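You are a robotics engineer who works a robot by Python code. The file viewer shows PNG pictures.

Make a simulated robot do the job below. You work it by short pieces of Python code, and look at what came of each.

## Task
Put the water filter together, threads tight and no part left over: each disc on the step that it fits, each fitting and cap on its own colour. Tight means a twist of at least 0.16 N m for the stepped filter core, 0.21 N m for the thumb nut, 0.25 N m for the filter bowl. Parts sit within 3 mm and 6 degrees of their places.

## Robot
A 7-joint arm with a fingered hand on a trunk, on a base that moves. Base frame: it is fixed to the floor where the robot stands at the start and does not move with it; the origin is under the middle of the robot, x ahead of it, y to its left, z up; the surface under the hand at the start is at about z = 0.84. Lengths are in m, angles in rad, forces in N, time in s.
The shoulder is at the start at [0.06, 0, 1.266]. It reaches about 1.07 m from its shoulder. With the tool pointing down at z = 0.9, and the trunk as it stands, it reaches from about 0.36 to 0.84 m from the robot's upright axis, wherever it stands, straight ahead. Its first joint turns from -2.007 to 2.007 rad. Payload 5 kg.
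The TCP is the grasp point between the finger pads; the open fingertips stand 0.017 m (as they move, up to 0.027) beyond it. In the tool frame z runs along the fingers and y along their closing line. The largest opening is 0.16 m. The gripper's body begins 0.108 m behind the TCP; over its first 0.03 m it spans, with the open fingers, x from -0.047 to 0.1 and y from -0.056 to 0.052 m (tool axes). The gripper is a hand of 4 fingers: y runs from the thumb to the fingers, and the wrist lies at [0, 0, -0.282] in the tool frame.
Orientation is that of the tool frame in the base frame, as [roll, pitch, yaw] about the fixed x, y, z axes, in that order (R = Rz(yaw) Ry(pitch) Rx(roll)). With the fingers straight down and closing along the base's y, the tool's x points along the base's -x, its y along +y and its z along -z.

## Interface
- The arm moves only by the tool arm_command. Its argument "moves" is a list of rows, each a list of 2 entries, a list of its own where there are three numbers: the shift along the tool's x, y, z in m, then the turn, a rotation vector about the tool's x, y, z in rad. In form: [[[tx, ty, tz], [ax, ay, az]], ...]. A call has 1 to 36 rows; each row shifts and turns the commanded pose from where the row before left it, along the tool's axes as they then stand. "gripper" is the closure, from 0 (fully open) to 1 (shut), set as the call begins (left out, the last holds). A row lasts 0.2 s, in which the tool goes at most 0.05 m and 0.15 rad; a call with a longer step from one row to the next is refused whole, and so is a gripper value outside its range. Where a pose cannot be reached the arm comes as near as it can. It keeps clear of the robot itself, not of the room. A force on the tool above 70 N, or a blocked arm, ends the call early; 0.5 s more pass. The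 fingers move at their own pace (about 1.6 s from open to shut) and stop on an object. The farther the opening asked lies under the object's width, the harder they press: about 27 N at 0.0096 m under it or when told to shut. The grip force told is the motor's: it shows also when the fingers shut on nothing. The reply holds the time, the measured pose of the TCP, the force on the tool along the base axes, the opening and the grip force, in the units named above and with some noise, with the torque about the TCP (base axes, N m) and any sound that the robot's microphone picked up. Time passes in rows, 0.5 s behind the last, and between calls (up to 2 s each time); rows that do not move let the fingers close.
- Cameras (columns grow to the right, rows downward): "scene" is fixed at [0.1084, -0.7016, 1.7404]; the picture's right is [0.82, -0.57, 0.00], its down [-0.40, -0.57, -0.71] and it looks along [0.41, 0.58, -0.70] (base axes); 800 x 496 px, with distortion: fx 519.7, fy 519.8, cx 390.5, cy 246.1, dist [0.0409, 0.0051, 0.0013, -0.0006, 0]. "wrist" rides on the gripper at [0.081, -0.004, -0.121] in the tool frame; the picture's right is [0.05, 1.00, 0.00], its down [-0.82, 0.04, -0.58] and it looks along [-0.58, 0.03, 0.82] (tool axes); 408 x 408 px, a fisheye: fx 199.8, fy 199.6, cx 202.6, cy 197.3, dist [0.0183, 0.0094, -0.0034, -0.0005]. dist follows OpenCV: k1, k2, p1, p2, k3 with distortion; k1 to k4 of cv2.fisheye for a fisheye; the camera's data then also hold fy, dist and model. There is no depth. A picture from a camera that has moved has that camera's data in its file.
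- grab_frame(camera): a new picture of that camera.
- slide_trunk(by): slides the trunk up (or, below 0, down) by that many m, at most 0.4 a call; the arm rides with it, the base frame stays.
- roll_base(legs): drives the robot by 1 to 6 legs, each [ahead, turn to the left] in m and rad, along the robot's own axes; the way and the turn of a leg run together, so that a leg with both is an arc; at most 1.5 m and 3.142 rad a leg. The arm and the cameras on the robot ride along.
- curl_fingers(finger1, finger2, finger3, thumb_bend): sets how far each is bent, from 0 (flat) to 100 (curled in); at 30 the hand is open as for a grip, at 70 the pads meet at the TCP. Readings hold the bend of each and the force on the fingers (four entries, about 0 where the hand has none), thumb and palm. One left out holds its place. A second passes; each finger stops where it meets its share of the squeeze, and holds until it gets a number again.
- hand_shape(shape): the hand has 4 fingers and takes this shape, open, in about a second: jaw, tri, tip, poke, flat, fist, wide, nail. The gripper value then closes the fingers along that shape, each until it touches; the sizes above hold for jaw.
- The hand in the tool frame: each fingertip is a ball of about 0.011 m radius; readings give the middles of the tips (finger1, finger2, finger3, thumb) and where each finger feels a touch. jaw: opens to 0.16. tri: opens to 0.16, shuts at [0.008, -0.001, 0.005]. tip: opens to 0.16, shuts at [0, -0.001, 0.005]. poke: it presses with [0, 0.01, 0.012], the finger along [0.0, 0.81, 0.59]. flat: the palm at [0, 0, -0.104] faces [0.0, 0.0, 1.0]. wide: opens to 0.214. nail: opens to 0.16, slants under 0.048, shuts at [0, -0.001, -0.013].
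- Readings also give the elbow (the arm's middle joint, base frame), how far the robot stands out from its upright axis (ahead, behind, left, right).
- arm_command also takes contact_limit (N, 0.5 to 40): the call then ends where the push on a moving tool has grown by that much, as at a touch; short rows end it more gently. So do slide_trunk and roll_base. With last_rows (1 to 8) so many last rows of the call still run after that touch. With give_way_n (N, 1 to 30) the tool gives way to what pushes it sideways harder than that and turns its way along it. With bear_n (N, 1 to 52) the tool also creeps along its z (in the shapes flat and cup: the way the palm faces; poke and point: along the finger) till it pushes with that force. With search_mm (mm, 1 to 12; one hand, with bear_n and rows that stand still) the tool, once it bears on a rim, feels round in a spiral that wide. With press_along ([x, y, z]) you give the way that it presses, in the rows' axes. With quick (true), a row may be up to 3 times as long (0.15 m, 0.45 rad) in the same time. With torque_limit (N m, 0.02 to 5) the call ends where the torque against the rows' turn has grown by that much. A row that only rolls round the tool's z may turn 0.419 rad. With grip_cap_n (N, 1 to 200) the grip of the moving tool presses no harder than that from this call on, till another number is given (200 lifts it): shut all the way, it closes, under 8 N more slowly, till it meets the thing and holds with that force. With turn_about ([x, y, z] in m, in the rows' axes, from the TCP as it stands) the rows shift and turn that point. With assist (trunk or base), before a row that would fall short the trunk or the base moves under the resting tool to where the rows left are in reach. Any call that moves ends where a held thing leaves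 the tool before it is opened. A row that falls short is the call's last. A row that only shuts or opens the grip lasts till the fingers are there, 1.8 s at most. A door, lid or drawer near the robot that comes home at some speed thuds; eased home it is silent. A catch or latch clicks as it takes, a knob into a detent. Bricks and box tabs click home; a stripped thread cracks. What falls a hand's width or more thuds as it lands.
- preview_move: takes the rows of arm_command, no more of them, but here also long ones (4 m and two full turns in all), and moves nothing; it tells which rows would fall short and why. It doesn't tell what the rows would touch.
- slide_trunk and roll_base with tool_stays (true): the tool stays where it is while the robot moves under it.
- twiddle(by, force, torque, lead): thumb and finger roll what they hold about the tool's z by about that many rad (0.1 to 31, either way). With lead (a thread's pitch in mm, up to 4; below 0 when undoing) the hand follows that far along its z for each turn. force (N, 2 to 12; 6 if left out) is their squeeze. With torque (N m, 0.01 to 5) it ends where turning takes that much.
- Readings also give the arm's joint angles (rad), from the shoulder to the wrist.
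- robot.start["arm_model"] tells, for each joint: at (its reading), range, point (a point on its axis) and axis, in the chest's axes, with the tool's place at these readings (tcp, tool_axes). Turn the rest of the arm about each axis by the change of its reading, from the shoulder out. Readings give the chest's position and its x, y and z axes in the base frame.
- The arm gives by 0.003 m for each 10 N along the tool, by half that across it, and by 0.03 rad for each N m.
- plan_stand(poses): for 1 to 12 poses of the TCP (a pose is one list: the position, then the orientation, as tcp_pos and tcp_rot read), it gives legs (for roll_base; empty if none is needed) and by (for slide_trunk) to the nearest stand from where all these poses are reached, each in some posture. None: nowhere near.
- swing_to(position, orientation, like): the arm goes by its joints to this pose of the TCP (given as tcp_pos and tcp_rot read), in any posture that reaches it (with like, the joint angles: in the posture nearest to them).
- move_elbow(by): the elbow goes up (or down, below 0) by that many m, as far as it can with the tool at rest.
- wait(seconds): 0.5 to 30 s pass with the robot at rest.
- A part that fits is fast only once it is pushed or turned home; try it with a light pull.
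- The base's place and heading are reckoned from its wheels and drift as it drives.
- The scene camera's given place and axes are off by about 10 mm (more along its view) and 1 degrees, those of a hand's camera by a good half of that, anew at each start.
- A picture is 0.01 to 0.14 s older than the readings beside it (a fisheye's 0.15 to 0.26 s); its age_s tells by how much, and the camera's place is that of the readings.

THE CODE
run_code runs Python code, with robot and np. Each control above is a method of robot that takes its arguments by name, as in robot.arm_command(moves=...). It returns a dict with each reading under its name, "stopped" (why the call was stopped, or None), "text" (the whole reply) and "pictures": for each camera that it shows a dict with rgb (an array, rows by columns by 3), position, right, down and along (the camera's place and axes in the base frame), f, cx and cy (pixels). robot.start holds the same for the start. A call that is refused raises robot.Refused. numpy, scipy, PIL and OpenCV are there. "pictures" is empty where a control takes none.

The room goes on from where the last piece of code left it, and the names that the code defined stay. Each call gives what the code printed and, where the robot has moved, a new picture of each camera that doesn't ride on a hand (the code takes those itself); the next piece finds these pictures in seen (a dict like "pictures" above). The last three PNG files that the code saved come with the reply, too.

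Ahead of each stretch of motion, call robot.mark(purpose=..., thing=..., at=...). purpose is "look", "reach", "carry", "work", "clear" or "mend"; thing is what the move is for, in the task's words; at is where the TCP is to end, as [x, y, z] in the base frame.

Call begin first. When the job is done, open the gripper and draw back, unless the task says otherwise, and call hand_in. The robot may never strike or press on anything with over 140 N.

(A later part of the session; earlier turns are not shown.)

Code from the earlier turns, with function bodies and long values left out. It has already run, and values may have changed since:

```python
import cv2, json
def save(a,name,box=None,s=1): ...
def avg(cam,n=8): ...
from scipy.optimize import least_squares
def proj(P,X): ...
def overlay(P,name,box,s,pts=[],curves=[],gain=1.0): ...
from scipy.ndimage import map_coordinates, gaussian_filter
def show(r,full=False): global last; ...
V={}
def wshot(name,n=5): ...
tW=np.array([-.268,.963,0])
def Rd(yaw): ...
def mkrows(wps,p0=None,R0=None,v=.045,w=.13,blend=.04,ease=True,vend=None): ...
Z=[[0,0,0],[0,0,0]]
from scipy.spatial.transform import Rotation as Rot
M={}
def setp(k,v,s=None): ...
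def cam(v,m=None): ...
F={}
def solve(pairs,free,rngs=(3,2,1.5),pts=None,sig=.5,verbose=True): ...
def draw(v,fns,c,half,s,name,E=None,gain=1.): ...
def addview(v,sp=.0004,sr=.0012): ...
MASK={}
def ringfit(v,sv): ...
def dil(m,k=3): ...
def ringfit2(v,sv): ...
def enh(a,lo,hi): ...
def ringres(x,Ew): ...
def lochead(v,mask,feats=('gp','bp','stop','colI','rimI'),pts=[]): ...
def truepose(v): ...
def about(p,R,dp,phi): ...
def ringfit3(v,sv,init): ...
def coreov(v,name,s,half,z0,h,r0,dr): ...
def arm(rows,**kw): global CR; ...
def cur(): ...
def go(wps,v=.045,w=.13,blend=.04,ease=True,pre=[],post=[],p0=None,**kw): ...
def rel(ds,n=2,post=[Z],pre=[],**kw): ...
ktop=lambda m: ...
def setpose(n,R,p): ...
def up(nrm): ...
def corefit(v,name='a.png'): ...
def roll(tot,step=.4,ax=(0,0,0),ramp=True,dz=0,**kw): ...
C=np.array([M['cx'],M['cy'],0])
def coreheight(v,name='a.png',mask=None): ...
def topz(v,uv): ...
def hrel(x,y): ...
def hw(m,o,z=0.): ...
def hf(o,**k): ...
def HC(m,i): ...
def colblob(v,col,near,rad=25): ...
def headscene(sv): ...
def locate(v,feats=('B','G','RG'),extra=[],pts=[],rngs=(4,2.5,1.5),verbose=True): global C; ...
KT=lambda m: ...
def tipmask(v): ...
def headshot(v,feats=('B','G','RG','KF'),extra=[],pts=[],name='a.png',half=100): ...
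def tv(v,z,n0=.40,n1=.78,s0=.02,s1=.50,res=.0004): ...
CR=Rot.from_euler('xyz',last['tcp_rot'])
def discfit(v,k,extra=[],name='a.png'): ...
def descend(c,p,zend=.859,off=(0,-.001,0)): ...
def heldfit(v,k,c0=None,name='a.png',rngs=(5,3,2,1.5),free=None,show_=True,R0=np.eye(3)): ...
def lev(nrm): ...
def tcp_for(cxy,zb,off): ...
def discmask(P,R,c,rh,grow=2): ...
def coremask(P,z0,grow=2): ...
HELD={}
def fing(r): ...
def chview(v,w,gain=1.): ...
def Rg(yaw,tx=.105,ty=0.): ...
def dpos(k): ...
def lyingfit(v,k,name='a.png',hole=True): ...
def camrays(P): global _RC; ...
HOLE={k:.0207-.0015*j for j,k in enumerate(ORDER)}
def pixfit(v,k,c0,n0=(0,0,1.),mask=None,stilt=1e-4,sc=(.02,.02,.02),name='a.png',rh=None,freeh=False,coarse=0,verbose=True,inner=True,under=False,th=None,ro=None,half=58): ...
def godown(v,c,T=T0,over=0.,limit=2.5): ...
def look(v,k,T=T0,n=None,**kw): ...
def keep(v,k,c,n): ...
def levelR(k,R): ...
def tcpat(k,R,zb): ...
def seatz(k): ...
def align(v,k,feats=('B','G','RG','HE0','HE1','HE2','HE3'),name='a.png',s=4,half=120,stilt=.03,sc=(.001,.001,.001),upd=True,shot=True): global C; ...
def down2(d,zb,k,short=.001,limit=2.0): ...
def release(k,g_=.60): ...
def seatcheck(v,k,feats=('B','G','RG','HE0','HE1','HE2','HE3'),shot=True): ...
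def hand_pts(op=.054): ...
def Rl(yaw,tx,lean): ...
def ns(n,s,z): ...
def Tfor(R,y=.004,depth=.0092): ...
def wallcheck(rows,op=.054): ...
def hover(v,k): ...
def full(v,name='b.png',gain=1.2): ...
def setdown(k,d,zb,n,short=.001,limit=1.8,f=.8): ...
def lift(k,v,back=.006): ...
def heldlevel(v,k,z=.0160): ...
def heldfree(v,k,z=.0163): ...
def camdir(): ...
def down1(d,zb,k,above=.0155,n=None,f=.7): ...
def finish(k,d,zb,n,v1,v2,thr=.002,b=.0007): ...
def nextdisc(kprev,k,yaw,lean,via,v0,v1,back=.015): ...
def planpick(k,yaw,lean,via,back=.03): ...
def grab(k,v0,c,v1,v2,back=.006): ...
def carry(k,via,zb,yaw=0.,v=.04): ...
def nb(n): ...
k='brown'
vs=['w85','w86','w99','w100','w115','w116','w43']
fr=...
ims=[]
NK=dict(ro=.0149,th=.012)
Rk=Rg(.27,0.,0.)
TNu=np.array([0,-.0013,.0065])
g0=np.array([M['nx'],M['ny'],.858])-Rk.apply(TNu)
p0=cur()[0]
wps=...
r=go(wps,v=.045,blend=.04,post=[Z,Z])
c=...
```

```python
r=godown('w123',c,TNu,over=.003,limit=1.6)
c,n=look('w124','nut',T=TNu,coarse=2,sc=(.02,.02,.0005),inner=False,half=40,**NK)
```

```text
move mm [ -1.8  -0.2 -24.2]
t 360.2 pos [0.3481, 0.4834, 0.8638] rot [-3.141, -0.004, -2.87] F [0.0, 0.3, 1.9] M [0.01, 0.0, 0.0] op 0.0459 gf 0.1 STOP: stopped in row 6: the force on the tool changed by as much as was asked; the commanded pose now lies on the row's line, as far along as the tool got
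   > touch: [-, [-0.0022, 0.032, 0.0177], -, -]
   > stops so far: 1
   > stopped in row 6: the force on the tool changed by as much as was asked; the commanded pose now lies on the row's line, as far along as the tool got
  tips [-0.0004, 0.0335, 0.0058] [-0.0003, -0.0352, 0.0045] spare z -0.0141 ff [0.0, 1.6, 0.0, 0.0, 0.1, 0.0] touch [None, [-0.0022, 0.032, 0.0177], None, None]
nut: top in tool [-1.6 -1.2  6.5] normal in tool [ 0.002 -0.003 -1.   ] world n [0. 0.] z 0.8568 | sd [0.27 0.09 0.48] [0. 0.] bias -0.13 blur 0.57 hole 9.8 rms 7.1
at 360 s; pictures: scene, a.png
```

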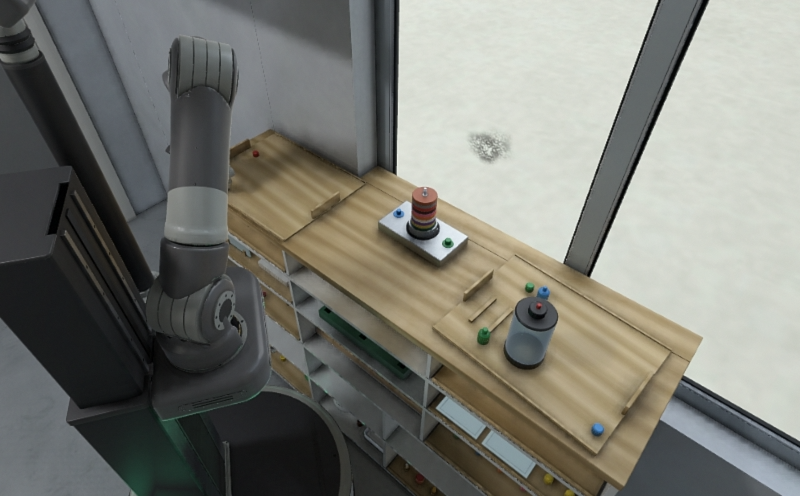

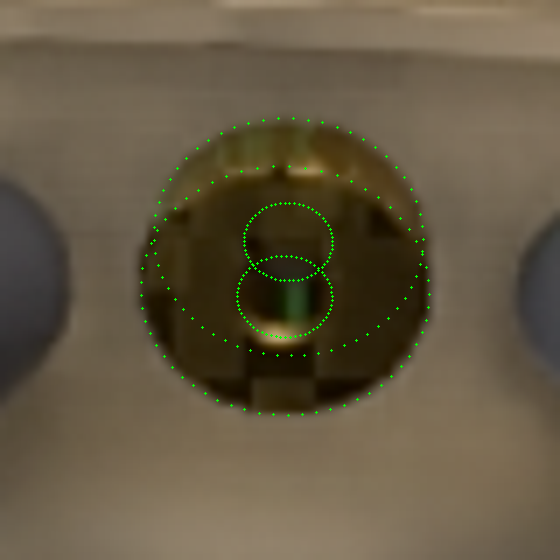

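```python
r=arm([[[-.0015,0,-.0004],[0,0,0]]]+[Z]*5,gripper=.92,grip_cap_n=5);fing(r)
t=r.get('touch')
if t and t[1] and t[3]:
    robot.mark(purpose='carry',thing='thumb nut',at=[.692,.016,1.01])
    r=rel([[0,0,.003],[0,0,.007],[0,0,.010],[.002,-.006,.010]],n=1,post=[Z]);fing(r)
    c,n=look('w125','nut',T=TNu,coarse=2,sc=(.02,.02,.0007),stilt=.06,inner=False,half=40,**NK)
```

```text
t 361.9 pos [0.3503, 0.4842, 0.8651] rot [-3.141, -0.004, -2.87] F [0.1, -0.7, -0.2] M [-0.04, 0.01, 0.03] op 0.0265 gf 5.0  
   > mean force: [-0.02, -0.13, 0.66]
   > touch: [-, [-0.0011, 0.0131, 0.0065], -, [0.001, -0.0157, 0.0068]]
   > stops so far: 1
  tips [-0.0003, 0.0236, 0.0062] [0.0005, -0.0262, 0.0045] spare z 0.0006 ff [0.0, 3.8, 0.0, 0.1, 4.0, 0.0] touch [None, [-0.0011, 0.0131, 0.0065], None, [0.001, -0.0157, 0.0068]]
t 363.1 pos [0.3505, 0.477, 0.8941] rot [3.141, -0.003, -2.868] F [0.4, -0.4, -0.9] M [-0.01, 0.0, -0.03] op 0.0265 gf 4.7  
   > touch: [-, [-0.0012, 0.0151, 0.0066], -, [0.0017, -0.0144, 0.0072]]
   > stops so far: 1
  tips [-0.0003, 0.0236, 0.0062] [0.0005, -0.0262, 0.0045] spare z 0.0008 ff [0.0, 3.6, 0.0, 0.0, 3.5, 0.1] touch [None, [-0.0012, 0.0151, 0.0066], None, [0.0017, -0.0144, 0.0072]]
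nut: top in tool [-0.6 -0.7  6.6] normal in tool [-0.03  -0.029 -0.999] world n [ 0.038 -0.02 ] z 0.8884 | sd [0.37 0.2  0.64] [0.014 0.019] bias -0.09 blur 0.69 hole 9.8 rms 5.5
at 363 s; pictures: scene, a.png
```

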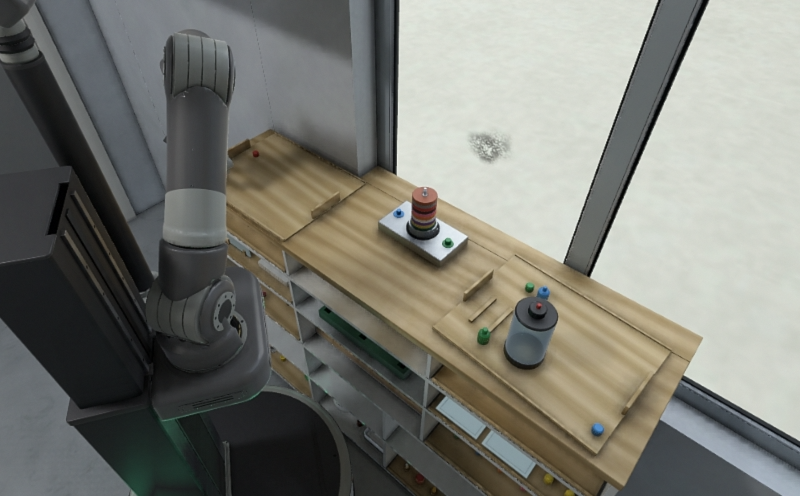

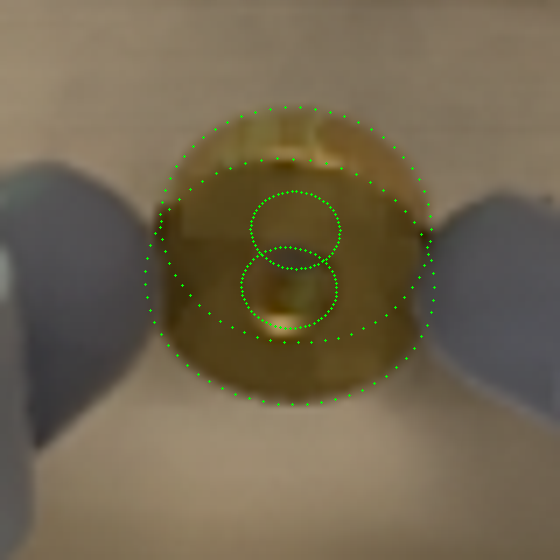

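```python
HELD['nut']=(np.array([-.0006,-.0007,.0066]),np.array([-.01,-.01,-1.]))
R1=Rd(1.15);p0=cur()[0]
lo=np.array([C[0],C[1],.999+.012])-R1.apply(HELD['nut'][0])
ws=[p0,ns(.475,.24,.925),ns(.53,.03,.975),lo+[-.06,.025,.014],lo+[0,0,.014]]
L=np.r_[0,np.cumsum(np.linalg.norm(np.diff(ws,axis=0),axis=1))];u=(L/L[-2]).clip(0,1);rv=(R1*CR.inv()).as_rotvec()
wps=[(w_,Rot.from_rotvec(rv*u_)*CR) for w_,u_ in zip(ws[1:],u[1:])]+[(lo,R1)]
wallcheck(mkrows(wps,p0,CR,v=.04,blend=.014))
r=go(wps,v=.04,blend=.014,post=[Z,Z,Z]);fing(r);print(r['joint angles'],r["joints allow a turn about the tool's z of"])
wshot('w126');full('w126')
```

```text
max n beside wall 0.592 rows 17 every row is in reach
t 367.3 pos [0.6945, 0.0181, 1.0191] rot [-3.141, -0.001, -1.995] F [-1.4, 0.9, 0.0] M [-0.02, 0.02, 0.0] op 0.0182 gf 5.1 STOP: stopped in row 20: the held thing left the tool; the commanded pose is now the measured one
   > mean force: [0.17, -0.06, -0.55]
   > stops so far: 1
   > stopped in row 20: the held thing left the tool; the commanded pose is now the measured one
  tips [-0.0006, 0.0141, 0.0043] [0.0003, -0.0188, 0.0026] spare z 0.0023 ff [0.0, 0.0, 0.0, 0.0, 0.0, 0.0] touch None
[-0.087, 0.363, 0.443, 1.513, -0.614, 1.55, -2.958] [6.283, 0.0]
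at 368 s; pictures: scene, b.png
```

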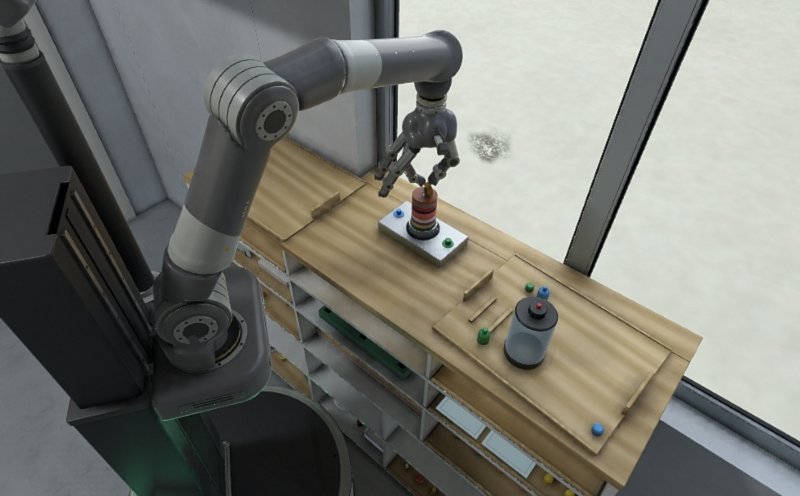

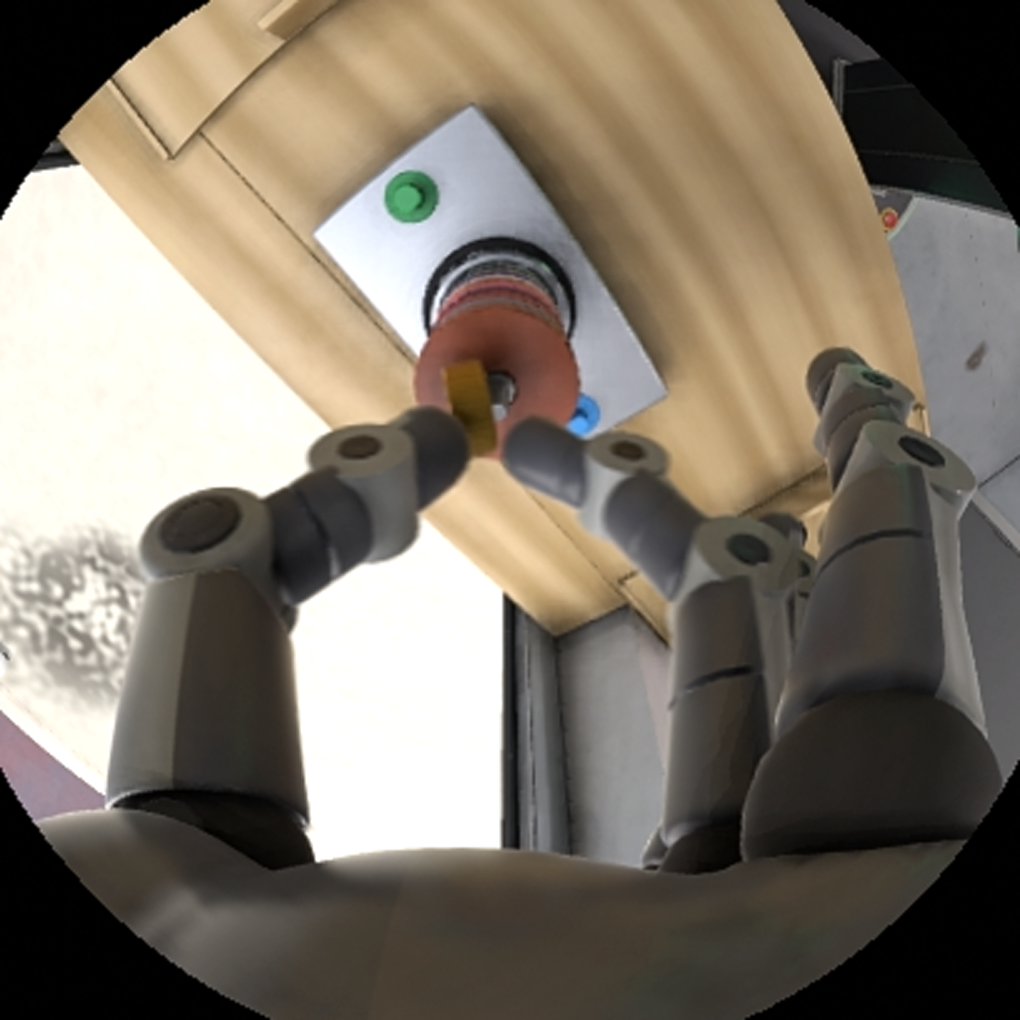

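```python
wshot('w127');sv=avg('scene',6);V['s42']=sv
save(cv2.resize(np.clip(V['w127']['rgb'][100:220,140:260]*1.4,0,255).astype(np.uint8),None,fx=8,fy=8,interpolation=cv2.INTER_CUBIC),'a.png')
save(cv2.resize(np.clip(sv['rgb'][160:250,380:470]*1.3,0,255).astype(np.uint8),None,fx=10,fy=10,interpolation=cv2.INTER_CUBIC),'b.png')
print(robot.grab_frame(camera='wrist')['text'][:600])
```

```text
taken
at 368 s; pictures: a.png, b.png
```

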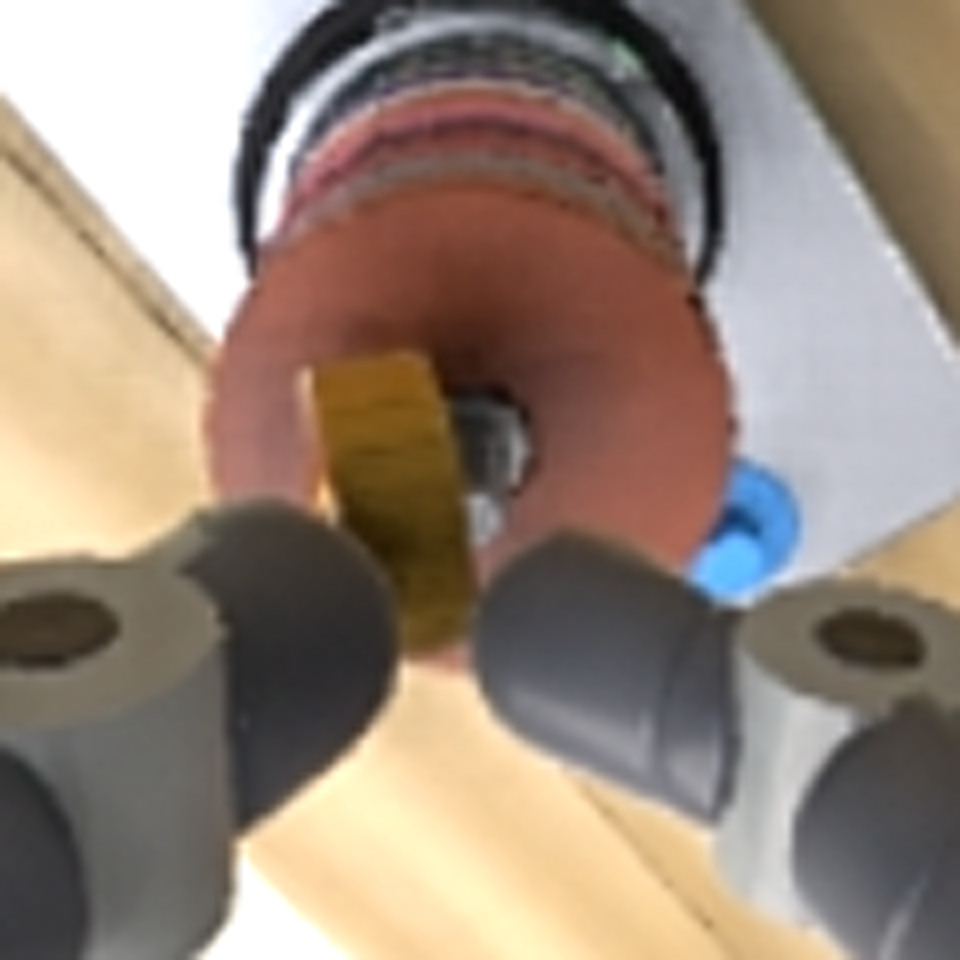

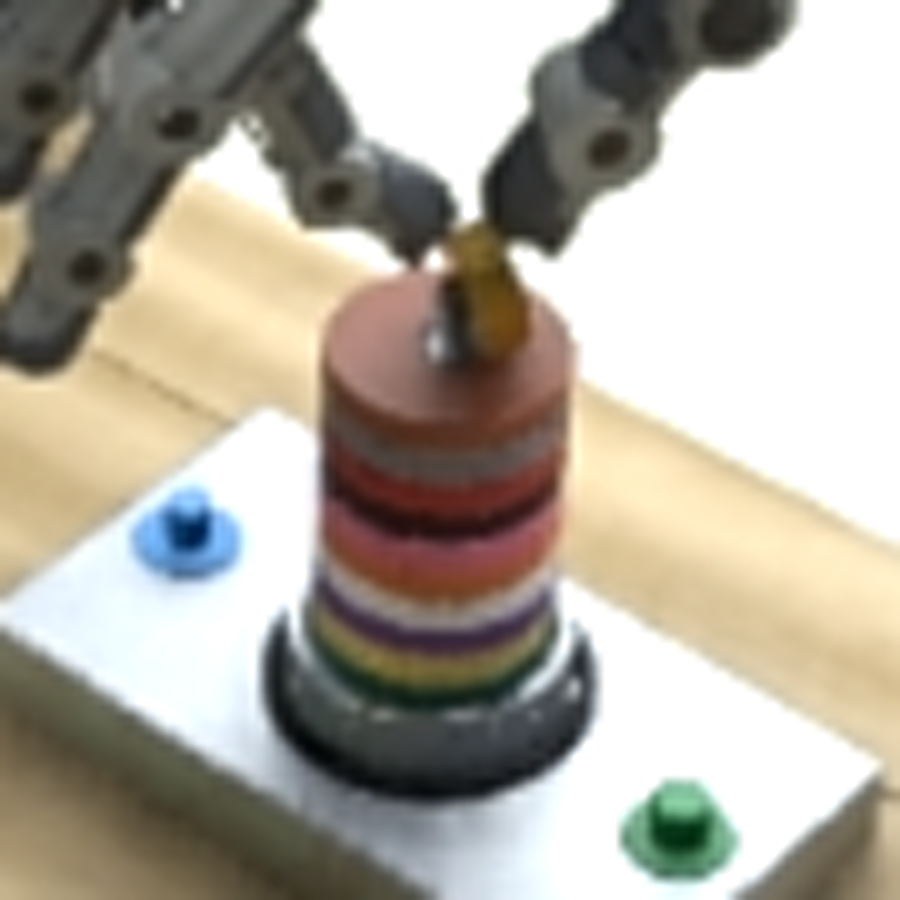

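```python
v='w127';addview(v);P0=cam(v)
stack=lambda P:np.any([discmask(P,np.eye(3),C+[0,0,.8955+.009*i],.0001) for i in range(10)],0)
MASK[v]=tipmask(v)|stack(P0);E=locate(v,('B','G','RG','HE0','HE1','HE2','HE3'));print(truepose(v)[0],C)
Pw=cam(v);Ps=cam('s42')
def brass(img):
    a=img.astype(float);s=a.sum(2)+1;return ((a[...,1]-a[...,2])/s)
bw=brass(V[v]['rgb']);bs=brass(V['s42']['rgb'])
th=np.linspace(0,2*np.pi,48,endpoint=False)
def nutpts(c,ax):
    ax=ax/np.linalg.norm(ax);e1=np.cross(ax,[0,0,1.]);e1/=np.linalg.norm(e1);e2=np.cross(ax,e1)
    ring=.0149*(np.outer(np.cos(th),e1)+np.outer(np.sin(th),e2));return c+ring+.006*ax,c+ring-.006*ax
def sil(P,c,ax,box,S=6):
    u=proj(P,np.vstack(nutpts(c,ax)));m=np.zeros(((box[3]-box[1])*S,(box[2]-box[0])*S),np.uint8)
    cv2.fillPoly(m,[cv2.convexHull((((u-box[:2]+.5)*S-.5)*16).astype(np.int32))],255,cv2.LINE_AA,4)
    return gaussian_filter(cv2.resize(m,None,fx=1/S,fy=1/S,interpolation=cv2.INTER_AREA)/255.,.9)
bxw=np.array([168,135,210,190]);bxs=np.array([416,176,440,202])
ow=np.clip((bw[135:190,168:210]-.09)/.13,0,1);os_=np.clip((bs[176:202,416:440]-.05)/.13,0,1)
gw=V[v]['rgb'][135:190,168:210].astype(float);occ=(np.abs(gw[...,0]-gw[...,2])<14)&(np.arange(135,190)[:,None]>160)
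occ=cv2.dilate(occ.astype(np.uint8),np.ones((3,3)))>0
yT=Rot.from_euler('xyz',last['tcp_rot']).apply([0,1,0]);xT=Rot.from_euler('xyz',last['tcp_rot']).apply([1,0,0])
def pose(x):
    ax=(yT*np.cos(x[3])+xT*np.sin(x[3]))*np.cos(x[4])-np.array([0,0,1.])*np.sin(x[4]);return C+xT*x[0]*1e-3+yT*x[1]*1e-3+[0,0,.9775+x[2]*1e-3],ax
def rs(x):
    c,ax=pose(x);low=np.vstack(nutpts(c,ax))[:,2].min()
    return np.r_[((sil(Pw,c,ax,bxw)-ow)*~occ).ravel(),(sil(Ps,c+[x[5]*1e-3,x[6]*1e-3,0],ax,bxs)-os_).ravel(),(low-.9775)/.0005,x[5]/1.,x[6]/1.]
from scipy.optimize import minimize
best=min((minimize(lambda x:(rs(x*[1,1,1,.05,.05,1,1])**2).sum(),np.array(x0,float),method='Powell',options=dict(xtol=.03,ftol=1e-4)) for x0 in([0,-9,15.5,0,5,0,0],[2,-8,16,3,7,0,0])),key=lambda s:s.fun)
x=best.x*[1,1,1,.05,.05,1,1];print(x.round(2),best.fun);cN,aN=pose(x);print(cN,aN)
top=np.c_[C[0]+.0287*np.cos(th),C[1]+.0287*np.sin(th),np.full(48,.9775)];st=np.c_[C[0]+.004*np.cos(th),C[1]+.004*np.sin(th),np.full(48,.9941)]
overlay(Pw,'a.png',(150,115,240,205),10,[],[proj(Pw,q) for q in(*nutpts(cN,aN),top,st)],1.4)
overlay(Ps,'b.png',(402,168,447,213),20,[],[proj(Ps,q) for q in(*nutpts(cN,aN),top,st)],1.3)
```

```text
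Hx=0.6917(1.1) Hy=0.0166(1.1) Ha=0.2439(2.5)
rms px w127.B:0.50 w127.HE0:0.77 w127.HE1:0.35 w127.HE3:0.58
pts []
[0.6937 0.0183 1.0185] [0.6917 0.0166 0.    ]
[ 0.5  -8.3  15.15  0.1   0.14 -0.01 -0.47] 34.62766524177971
[0.699  0.0128 0.9927] [-0.9389  0.3127 -0.1441]
at 368 s; pictures: a.png, b.png
```

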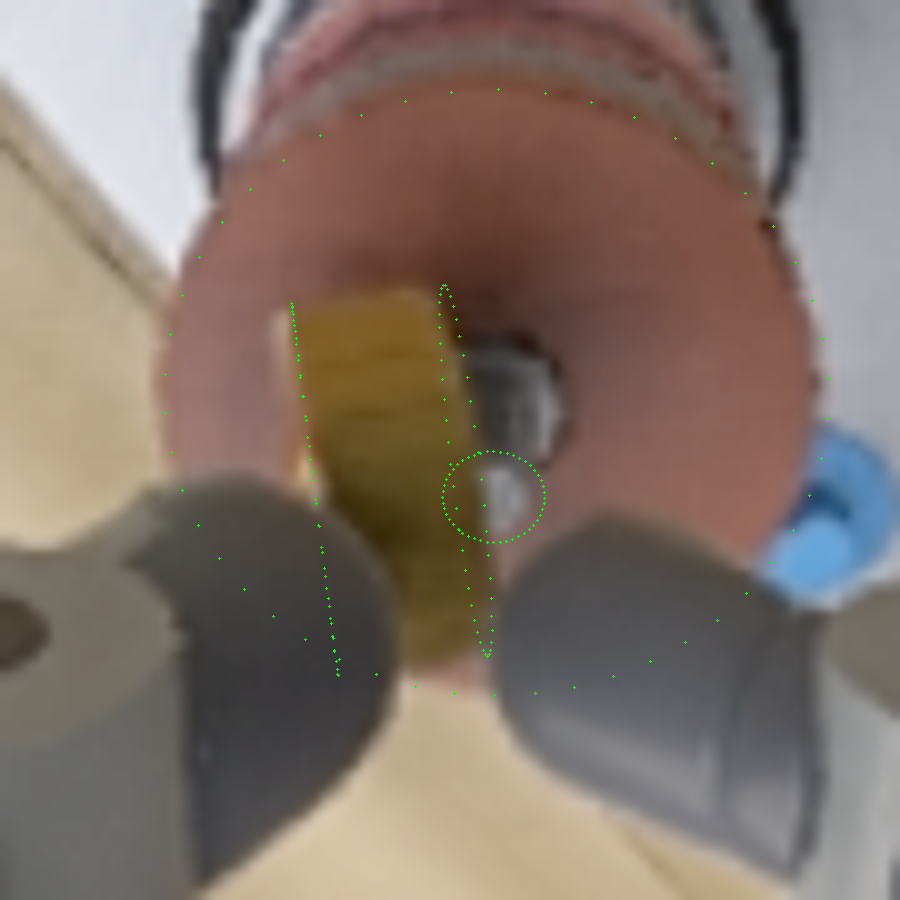

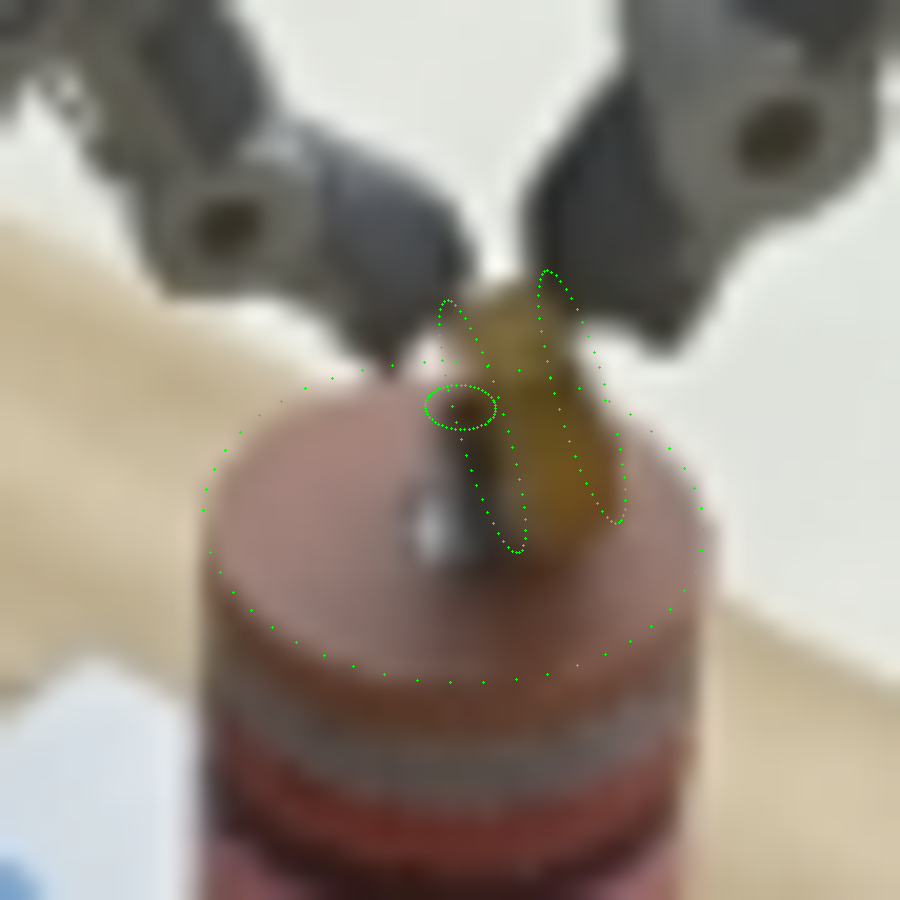

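```python
tilt=.17;az=np.arctan2(-aN[1],-aN[0]);print(az)
cN=np.array([.6994,.0127,.9928])
Rh=Rg(az,0.,np.pi/2+tilt);print(Rh.as_matrix().round(3))
gN=cN-Rh.apply([0,-.0013,.005]);p0=cur()[0]
pre=gN-Rh.apply([0,0,.055])+[0,0,.018]
def slerp(Ra,Rb,u): return Rot.from_rotvec((Rb*Ra.inv()).as_rotvec()*u)*Ra
wps=[(p0+[0,0,.025],None),(p0+[-.04,.012,.04],Rg(.45,0,.45)),(pre+[0,0,.025],Rg(-.15,0,1.15)),(pre,Rh),(gN,Rh)]
rows=mkrows(wps,p0,CR,v=.045,w=.13,blend=.03);print(len(rows));print(robot.preview_move(moves=rows)['text'])
am=robot.start['arm_model'];print(am);print(last['joint angles'],last['chest position'],last['elbow'])
```

```text
-0.3215085876292554
[[ 0.161  0.316  0.935]
 [-0.053  0.949 -0.311]
 [-0.986  0.     0.169]]
21
would fall short: row 15, 16, 17, 18, 19 (row 15: joint 4 at its end (1 is at the shoulder); short by 0.005 m and 0.122 rad; another posture of the arm reaches the last pose; with assist the robot looks for a place from which the rows are in reach)
fingertips at the last pose, as now bent (base frame): [[0.732, 0.111, 0.963], [0.701, 0.025, 0.993], [0.722, 0.113, 1.022], [0.691, -0.002, 0.993]]
{'at': [-0.59498, 0.43337, 0.35046, 1.91166, -0.45379, 0.96813, -0.77894], 'range': [[-1.95477, 1.95477], [-0.31416, 2.70526], [-2.56563, 2.56563], [0.03491, 2.56563], [-2.86234, 2.86234], [-2.86234, 2.86234], [-3.00197, 3.00197]], 'point': [[0.06, -0.0002, -0.0999], [0.06, -0.0002, 0.0001], [0.1003, 0.0271, 0.1054], [0.2148, 0.1209, 0.3356], [0.2808, 0.2202, 0.2793], [0.3791, 0.3912, 0.0989], [0.3791, 0.3912, 0.0289]], 'axis': [[0.0, 0.0002, -1.0], [-0.5605, 0.8281, 0.0001], [0.3477, 0.2352, 0.9076], [-0.7845, 0.6032, 0.1442], [0.3677, 0.6397, -0.675], [-0.6162, 0.6085, -0.5], [0.0, 0.0003, -1.0]], 'slides': [False, False, False, False, False, False, False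], 'tcp': [0.3791, 0.3913, -0.1828], 'tool_axes': [[-1.0, 0.0001, 0.0], [0.0001, 1.0, 0.0003], [0.0, 0.0003, -1.0]]}
[-0.087, 0.363, 0.443, 1.513, -0.614, 1.55, -2.958] [0.0863, -0.0141, 1.0188] [0.3104, -0.0597, 1.3659]
at 368 s; pictures: scene
```

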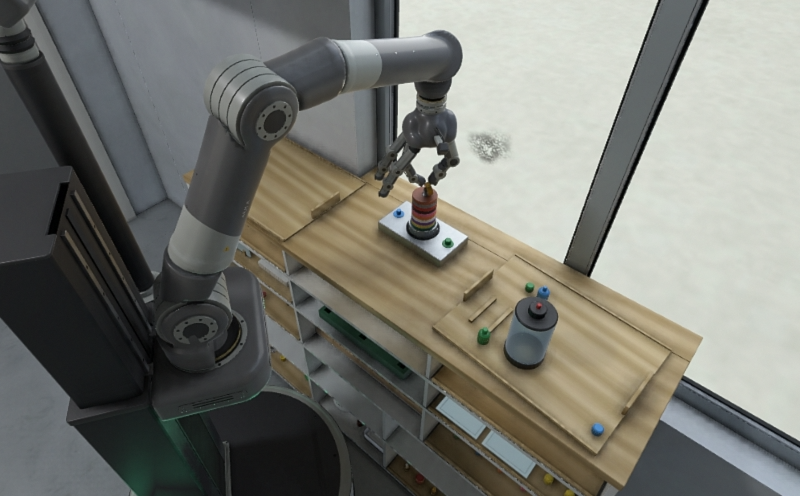

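```python
def fk(q):
    T=np.eye(4);pts=[]
    for i in range(7):
        a=np.array(am['axis'][i],float);a/=np.linalg.norm(a);pt=np.array(am['point'][i]);pts.append((T@np.r_[pt,1])[:3])
        Rr=Rot.from_rotvec(a*(q[i]-am['at'][i])).as_matrix();A=np.eye(4);A[:3,:3]=Rr;A[:3,3]=pt-Rr@pt;T=T@A
    Cx=np.array(last['chest axes']).T;cp=np.array(last['chest position'])
    return Cx@(T@np.r_[am['tcp'],1])[:3]+cp,Cx@T[:3,:3]@np.array(am['tool_axes']).T,np.array(pts)@Cx.T+cp
p_,R_,pts=fk(last['joint angles']);print(p_,last['tcp_pos'],(Rot.from_matrix(R_)*CR.inv()).magnitude())
for tilt in(.17,.10,.0):
    Rh=Rg(az,0.,np.pi/2+tilt);gN=cN-Rh.apply([0,-.0013,.005]);pre=gN+[-.004,.001,.042]
    wps=[(p0+[0,0,.024],None),(p0+[-.005,0,.03],Rg(.45,0,.45)),(pre+[0,0,.008],Rg(-.15,0,1.15)),(pre,Rh),(gN,Rh)]
    rows=mkrows(wps,p0,CR,v=.045,w=.13,blend=.02);print(tilt,len(rows),robot.preview_move(moves=rows)['text'].split('\n')[0])
def track(rows,q=None):
    q=np.array(last['joint angles']) if q is None else q;p,R=cur();out=[]
    for a in rows:
        p=p+R.apply(a[0]);R=R*Rot.from_rotvec(a[1]);q0=q.copy();lim=np.array(am['range'])
        f=lambda x:np.r_[(fk(x)[0]-p)*100,(Rot.from_matrix(fk(x)[1])*R.inv()).as_rotvec()*30,(x-q0)*.1]
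        q=least_squares(f,q0.clip(lim[:,0]+1e-3,lim[:,1]-1e-3),bounds=(lim[:,0],lim[:,1])).x;out.append((q,fk(q)[2]))
    return out
Rh=Rg(az,0.,np.pi/2+.17);gN=cN-Rh.apply([0,-.0013,.005]);wps[-2]=(pre,Rh);wps[-1]=(gN,Rh)
for q,pts in track(mkrows(wps,p0,CR,v=.045,w=.13,blend=.02))[::2]: print(q.round(2),'elbow',pts[3].round(2),'wrist',pts[5].round(2))
```

```text
[0.6942 0.0185 1.0191] [0.6945, 0.0181, 1.0191] 0.0015446436238120416
0.17 21 every row is in reach
0.1 21 every row is in reach
0.0 20 every row is in reach
[-0.09  0.35  0.44  1.47 -0.62  1.61 -2.98] elbow [ 0.31 -0.06  1.37] wrist [0.69 0.02 1.32]
[-0.03  0.25  0.43  1.6  -0.42  1.41 -2.78] elbow [ 0.27 -0.06  1.38] wrist [ 0.66 -0.01  1.32]
[ 0.02  0.15  0.4   1.73 -0.23  1.2  -2.6 ] elbow [ 0.24 -0.05  1.4 ] wrist [ 0.62 -0.03  1.32]
[ 0.04  0.06  0.38  1.87 -0.04  0.99 -2.43] elbow [ 0.2  -0.04  1.4 ] wrist [ 0.59 -0.03  1.31]
[ 0.04 -0.06  0.38  2.06  0.14  0.65 -2.26] elbow [ 0.16 -0.02  1.41] wrist [ 0.53 -0.02  1.28]
[ 0.07 -0.15  0.46  2.24  0.26  0.27 -2.01] elbow [ 0.13 -0.01  1.41] wrist [ 0.49 -0.    1.24]
[ 0.39 -0.23  0.84  2.38  0.47 -0.1  -1.8 ] elbow [0.12 0.03 1.4 ] wrist [0.45 0.03 1.19]
[ 0.61 -0.21  1.19  2.48  0.84 -0.57 -1.73] elbow [0.13 0.04 1.4 ] wrist [0.43 0.06 1.14]
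[ 0.34  0.24  1.12  2.55  1.16 -1.45 -1.66] elbow [ 0.25 -0.07  1.39] wrist [0.42 0.08 1.07]
[ 0.04  0.54  0.87  2.52  1.37 -2.19 -1.28] elbow [ 0.36 -0.09  1.34] wrist [0.43 0.1  1.  ]
[-0.08  0.7   0.71  2.48  1.48 -2.46 -1.05] elbow [ 0.41 -0.08  1.3 ] wrist [0.43 0.1  0.94]
at 368 s; pictures: scene
```

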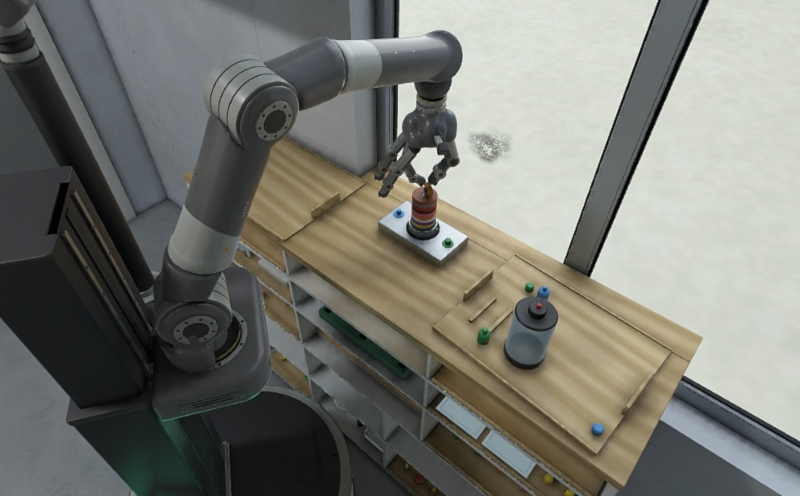

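```python
robot.mark(purpose='mend',thing='thumb nut',at=gN.round(4).tolist())
r=show(robot.wait(seconds=1.));fing(r)
wshot('w128');sv=avg('scene',8);V['s43']=sv
up8=lambda a,s,g_:cv2.resize(np.clip(a*g_,0,255).astype(np.uint8),None,fx=s,fy=s,interpolation=cv2.INTER_CUBIC)
save(np.hstack([up8(V[v]['rgb'][120:200,160:230],6,1.5) for v in('w126','w127','w128')]),'a.png')
save(np.hstack([up8(V[v]['rgb'][170:210,405:445],14,1.4) for v in('s42','s43')]),'b.png')
```

```text
t 369.0 pos [0.6944, 0.0181, 1.0189] rot [3.14, -0.001, -1.995] F [0.2, 0.2, -1.3] M [-0.01, -0.01, 0.02] op 0.0129 gf 0.1  
   > mean force: [0.17, 0.04, 0.02]
   > stops so far: 1
  tips [0.0003, 0.0151, 0.0066] [0.0001, -0.0198, 0.0039] spare z -0.0151 ff [0.0, 0.1, 0.0, 0.1, 0.1, 0.0] touch None
at 369 s; pictures: scene, a.png, b.png
```

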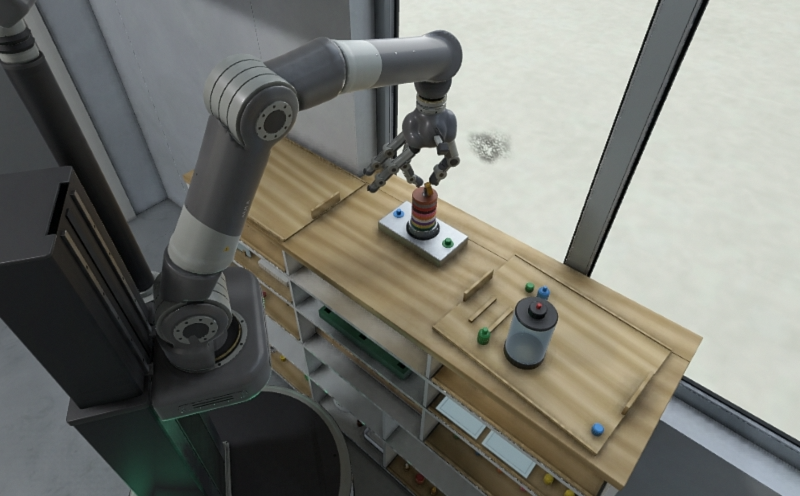

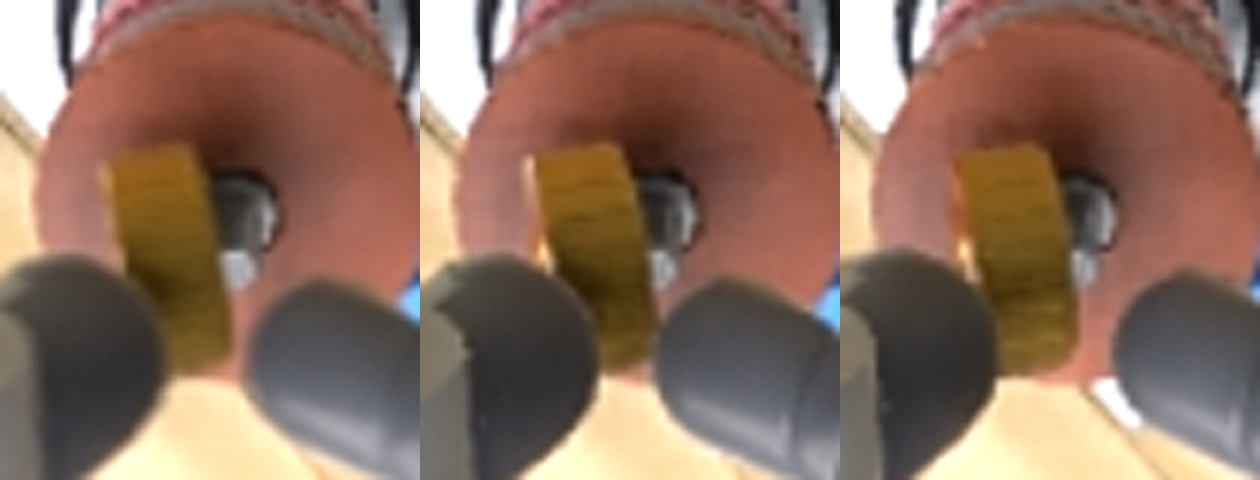

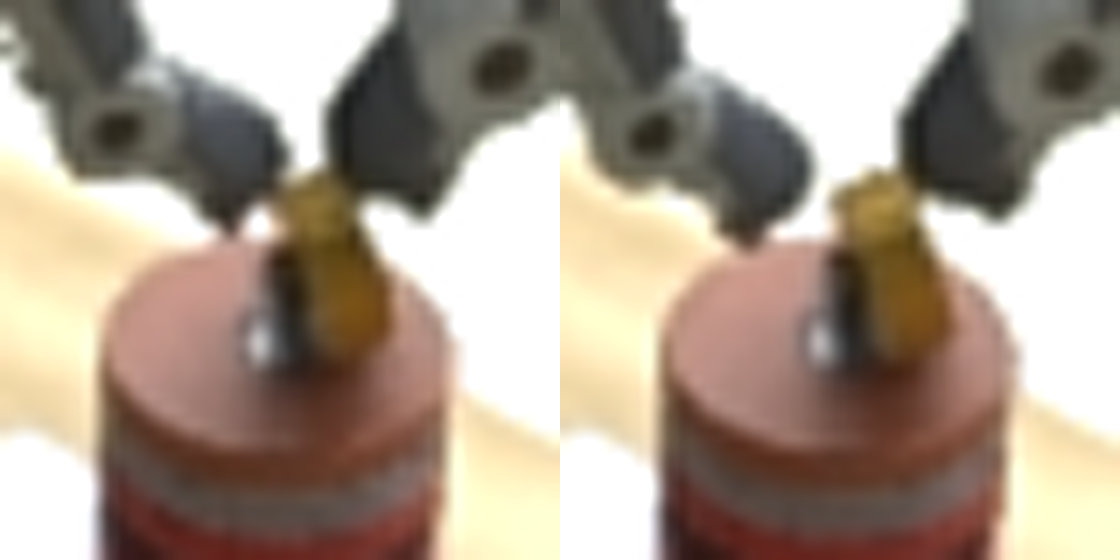

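```python
v='w128';addview(v);P0=cam(v);MASK[v]=tipmask(v)|stack(P0);E=locate(v,('B','G','RG','HE0','HE1','HE2','HE3'),verbose=False)
Pw=cam(v);Ps=cam('s43');bw=brass(V[v]['rgb']);bs=brass(V['s43']['rgb'])
ow=np.clip((bw[135:190,168:210]-.09)/.13,0,1);os_=np.clip((bs[176:202,416:440]-.05)/.13,0,1)
gw=V[v]['rgb'][135:190,168:210].astype(float);occ=(np.abs(gw[...,0]-gw[...,2])<14)&(np.arange(135,190)[:,None]>160)&(np.arange(168,210)[None]<190)
occ=cv2.dilate(occ.astype(np.uint8),np.ones((3,3)))>0
def rs(x):
    c,ax=pose(x);low=np.vstack(nutpts(c,ax))[:,2].min()
    return np.r_[((sil(Pw,c,ax,bxw)-ow)*~occ).ravel(),2*(sil(Ps,c+[x[5]*1e-3,x[6]*1e-3,0],ax,bxs)-os_).ravel(),min(low-.9775,0)/.0003,x[5]/.7,x[6]/.7]
for x0 in([0,-9,15.5,0,5,0,0],[2,-8,17,3,2,0,0],[0,-7,18,0,7,0,0]):
    b_=minimize(lambda x:(rs(x*[1,1,1,.05,.05,1,1])**2).sum(),np.array(x0,float),method='Powell',options=dict(xtol=.02,ftol=1e-5));x=b_.x*[1,1,1,.05,.05,1,1];print(x.round(2),round(b_.fun,1))
    if x0[1]==-9 or b_.fun<best.fun: best=b_
x=best.x*[1,1,1,.05,.05,1,1];cN,aN=pose(x);print(cN,aN,C)
overlay(Pw,'a.png',(150,115,240,205),10,[],[proj(Pw,q) for q in(*nutpts(cN,aN),top,st)],1.4)
overlay(Ps,'b.png',(402,168,447,213),20,[],[proj(Ps,q) for q in(*nutpts(cN,aN),top,st)],1.3)
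```

```text
[ 1.4  -8.39 15.37  0.02  0.12 -0.04 -0.5 ] 73.7
[ 0.8  -8.41 15.34 -0.    0.11  0.11 -0.33] 75.6
[ 1.22 -8.29 15.33  0.03  0.11  0.25 -0.18] 75.1
[0.6987 0.012  0.9929] [-0.913   0.3895 -0.1221] [0.6916 0.0168 0.    ]
at 369 s; pictures: a.png, b.png
```

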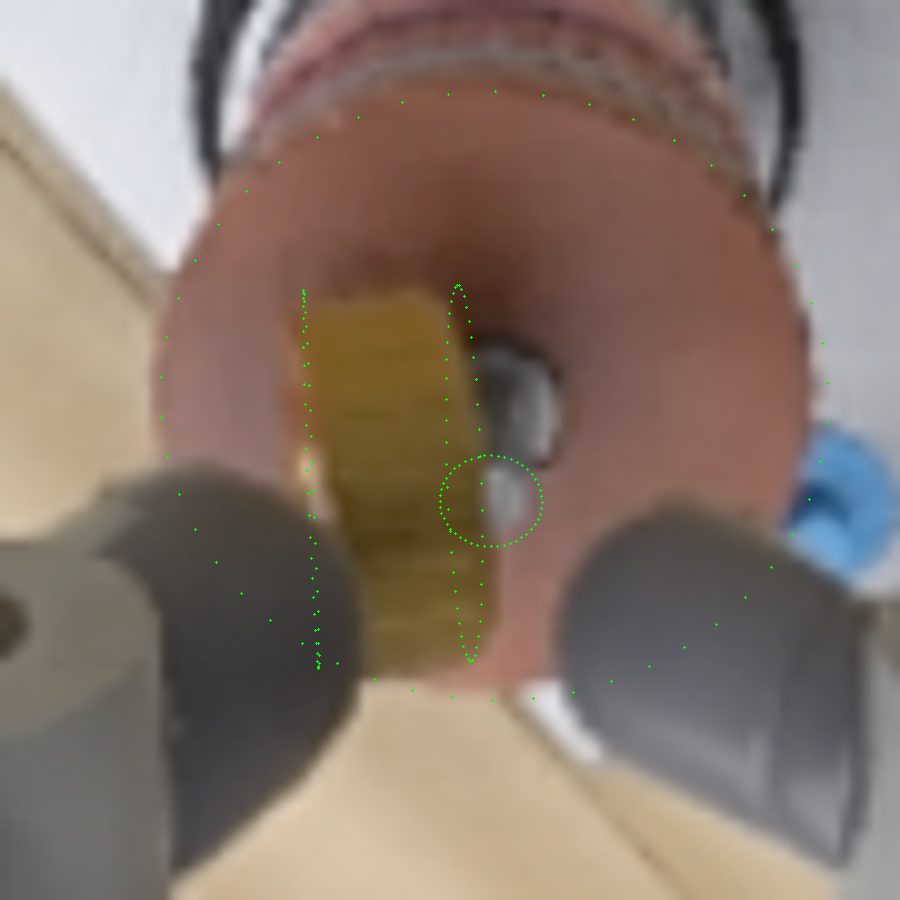

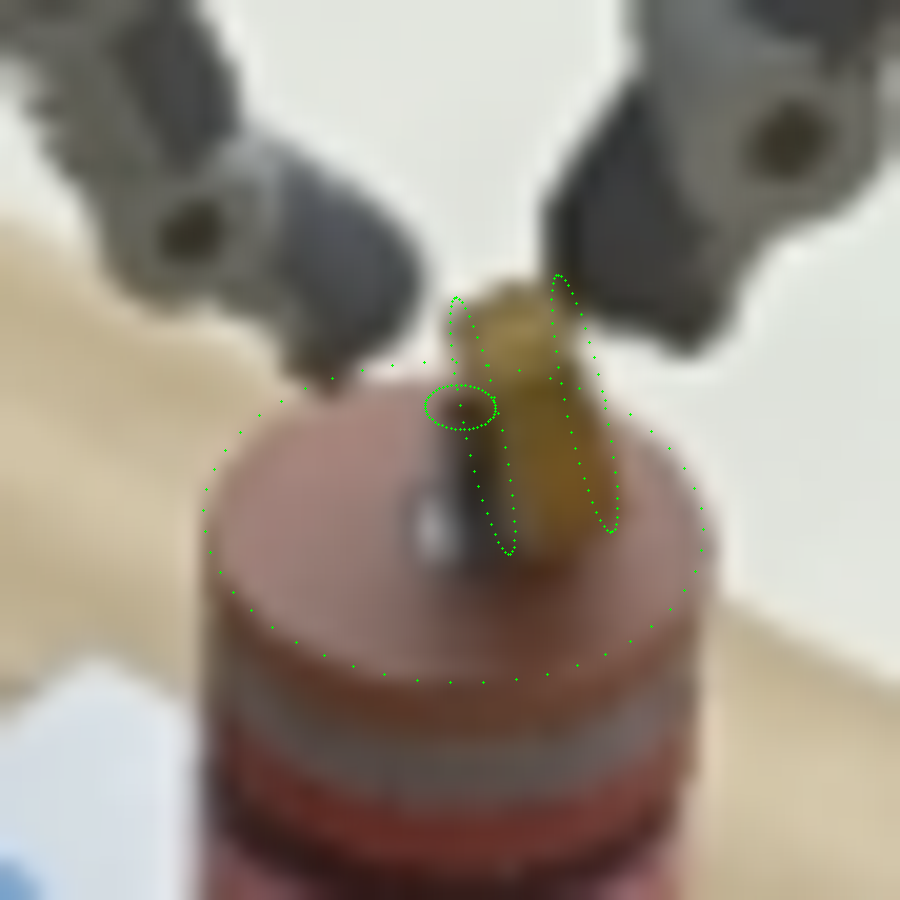

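```python
az=-.37;cN=np.array([.6987,.0124,.993]);Rh=Rg(az,0.,np.pi/2+.15);gN=cN-Rh.apply([0,-.0013,.005]);p0=cur()[0]
pre=gN+[0,0,.045]
wps=[(p0+[0,0,.03],None),(p0+[0,0,.042],Rg(.45,0,.45)),(pre+[.004,0,.022],Rg(-.15,0,1.15)),(pre+[.002,0,.012],Rh),(pre,Rh)]
rows=mkrows(wps,p0,CR,v=.03,w=.11,blend=.015);pv=robot.preview_move(moves=rows)['text'].split('\n')[0];print(len(rows),pv)
if pv.startswith('every'):
    r=arm(rows+[Z,Z,Z],gripper=.68,grip_cap_n=8);fing(r);print(r['joint angles'],r['elbow'])
    wshot('w129');full('w129')
```

```text
24 every row is in reach
t 375.4 pos [0.694, 0.0154, 1.0366] rot [-0.026, 1.424, -0.397] F [0.1, 0.2, 0.6] M [0.03, 0.0, -0.02] op 0.051 gf 0.2  
   > mean force: [0.1, -0.17, 0.15]
   > stops so far: 1
  tips [0.0002, 0.0358, 0.0062] [-0.0001, -0.0381, 0.0042] spare z -0.0151 ff [0.0, 0.0, 0.0, 0.0, 0.1, 0.0] touch None
[-0.094, 0.51, 0.754, 2.478, 1.464, -2.18, -1.25] [0.3584, -0.0561, 1.3414]
at 375 s; pictures: scene, b.png
```

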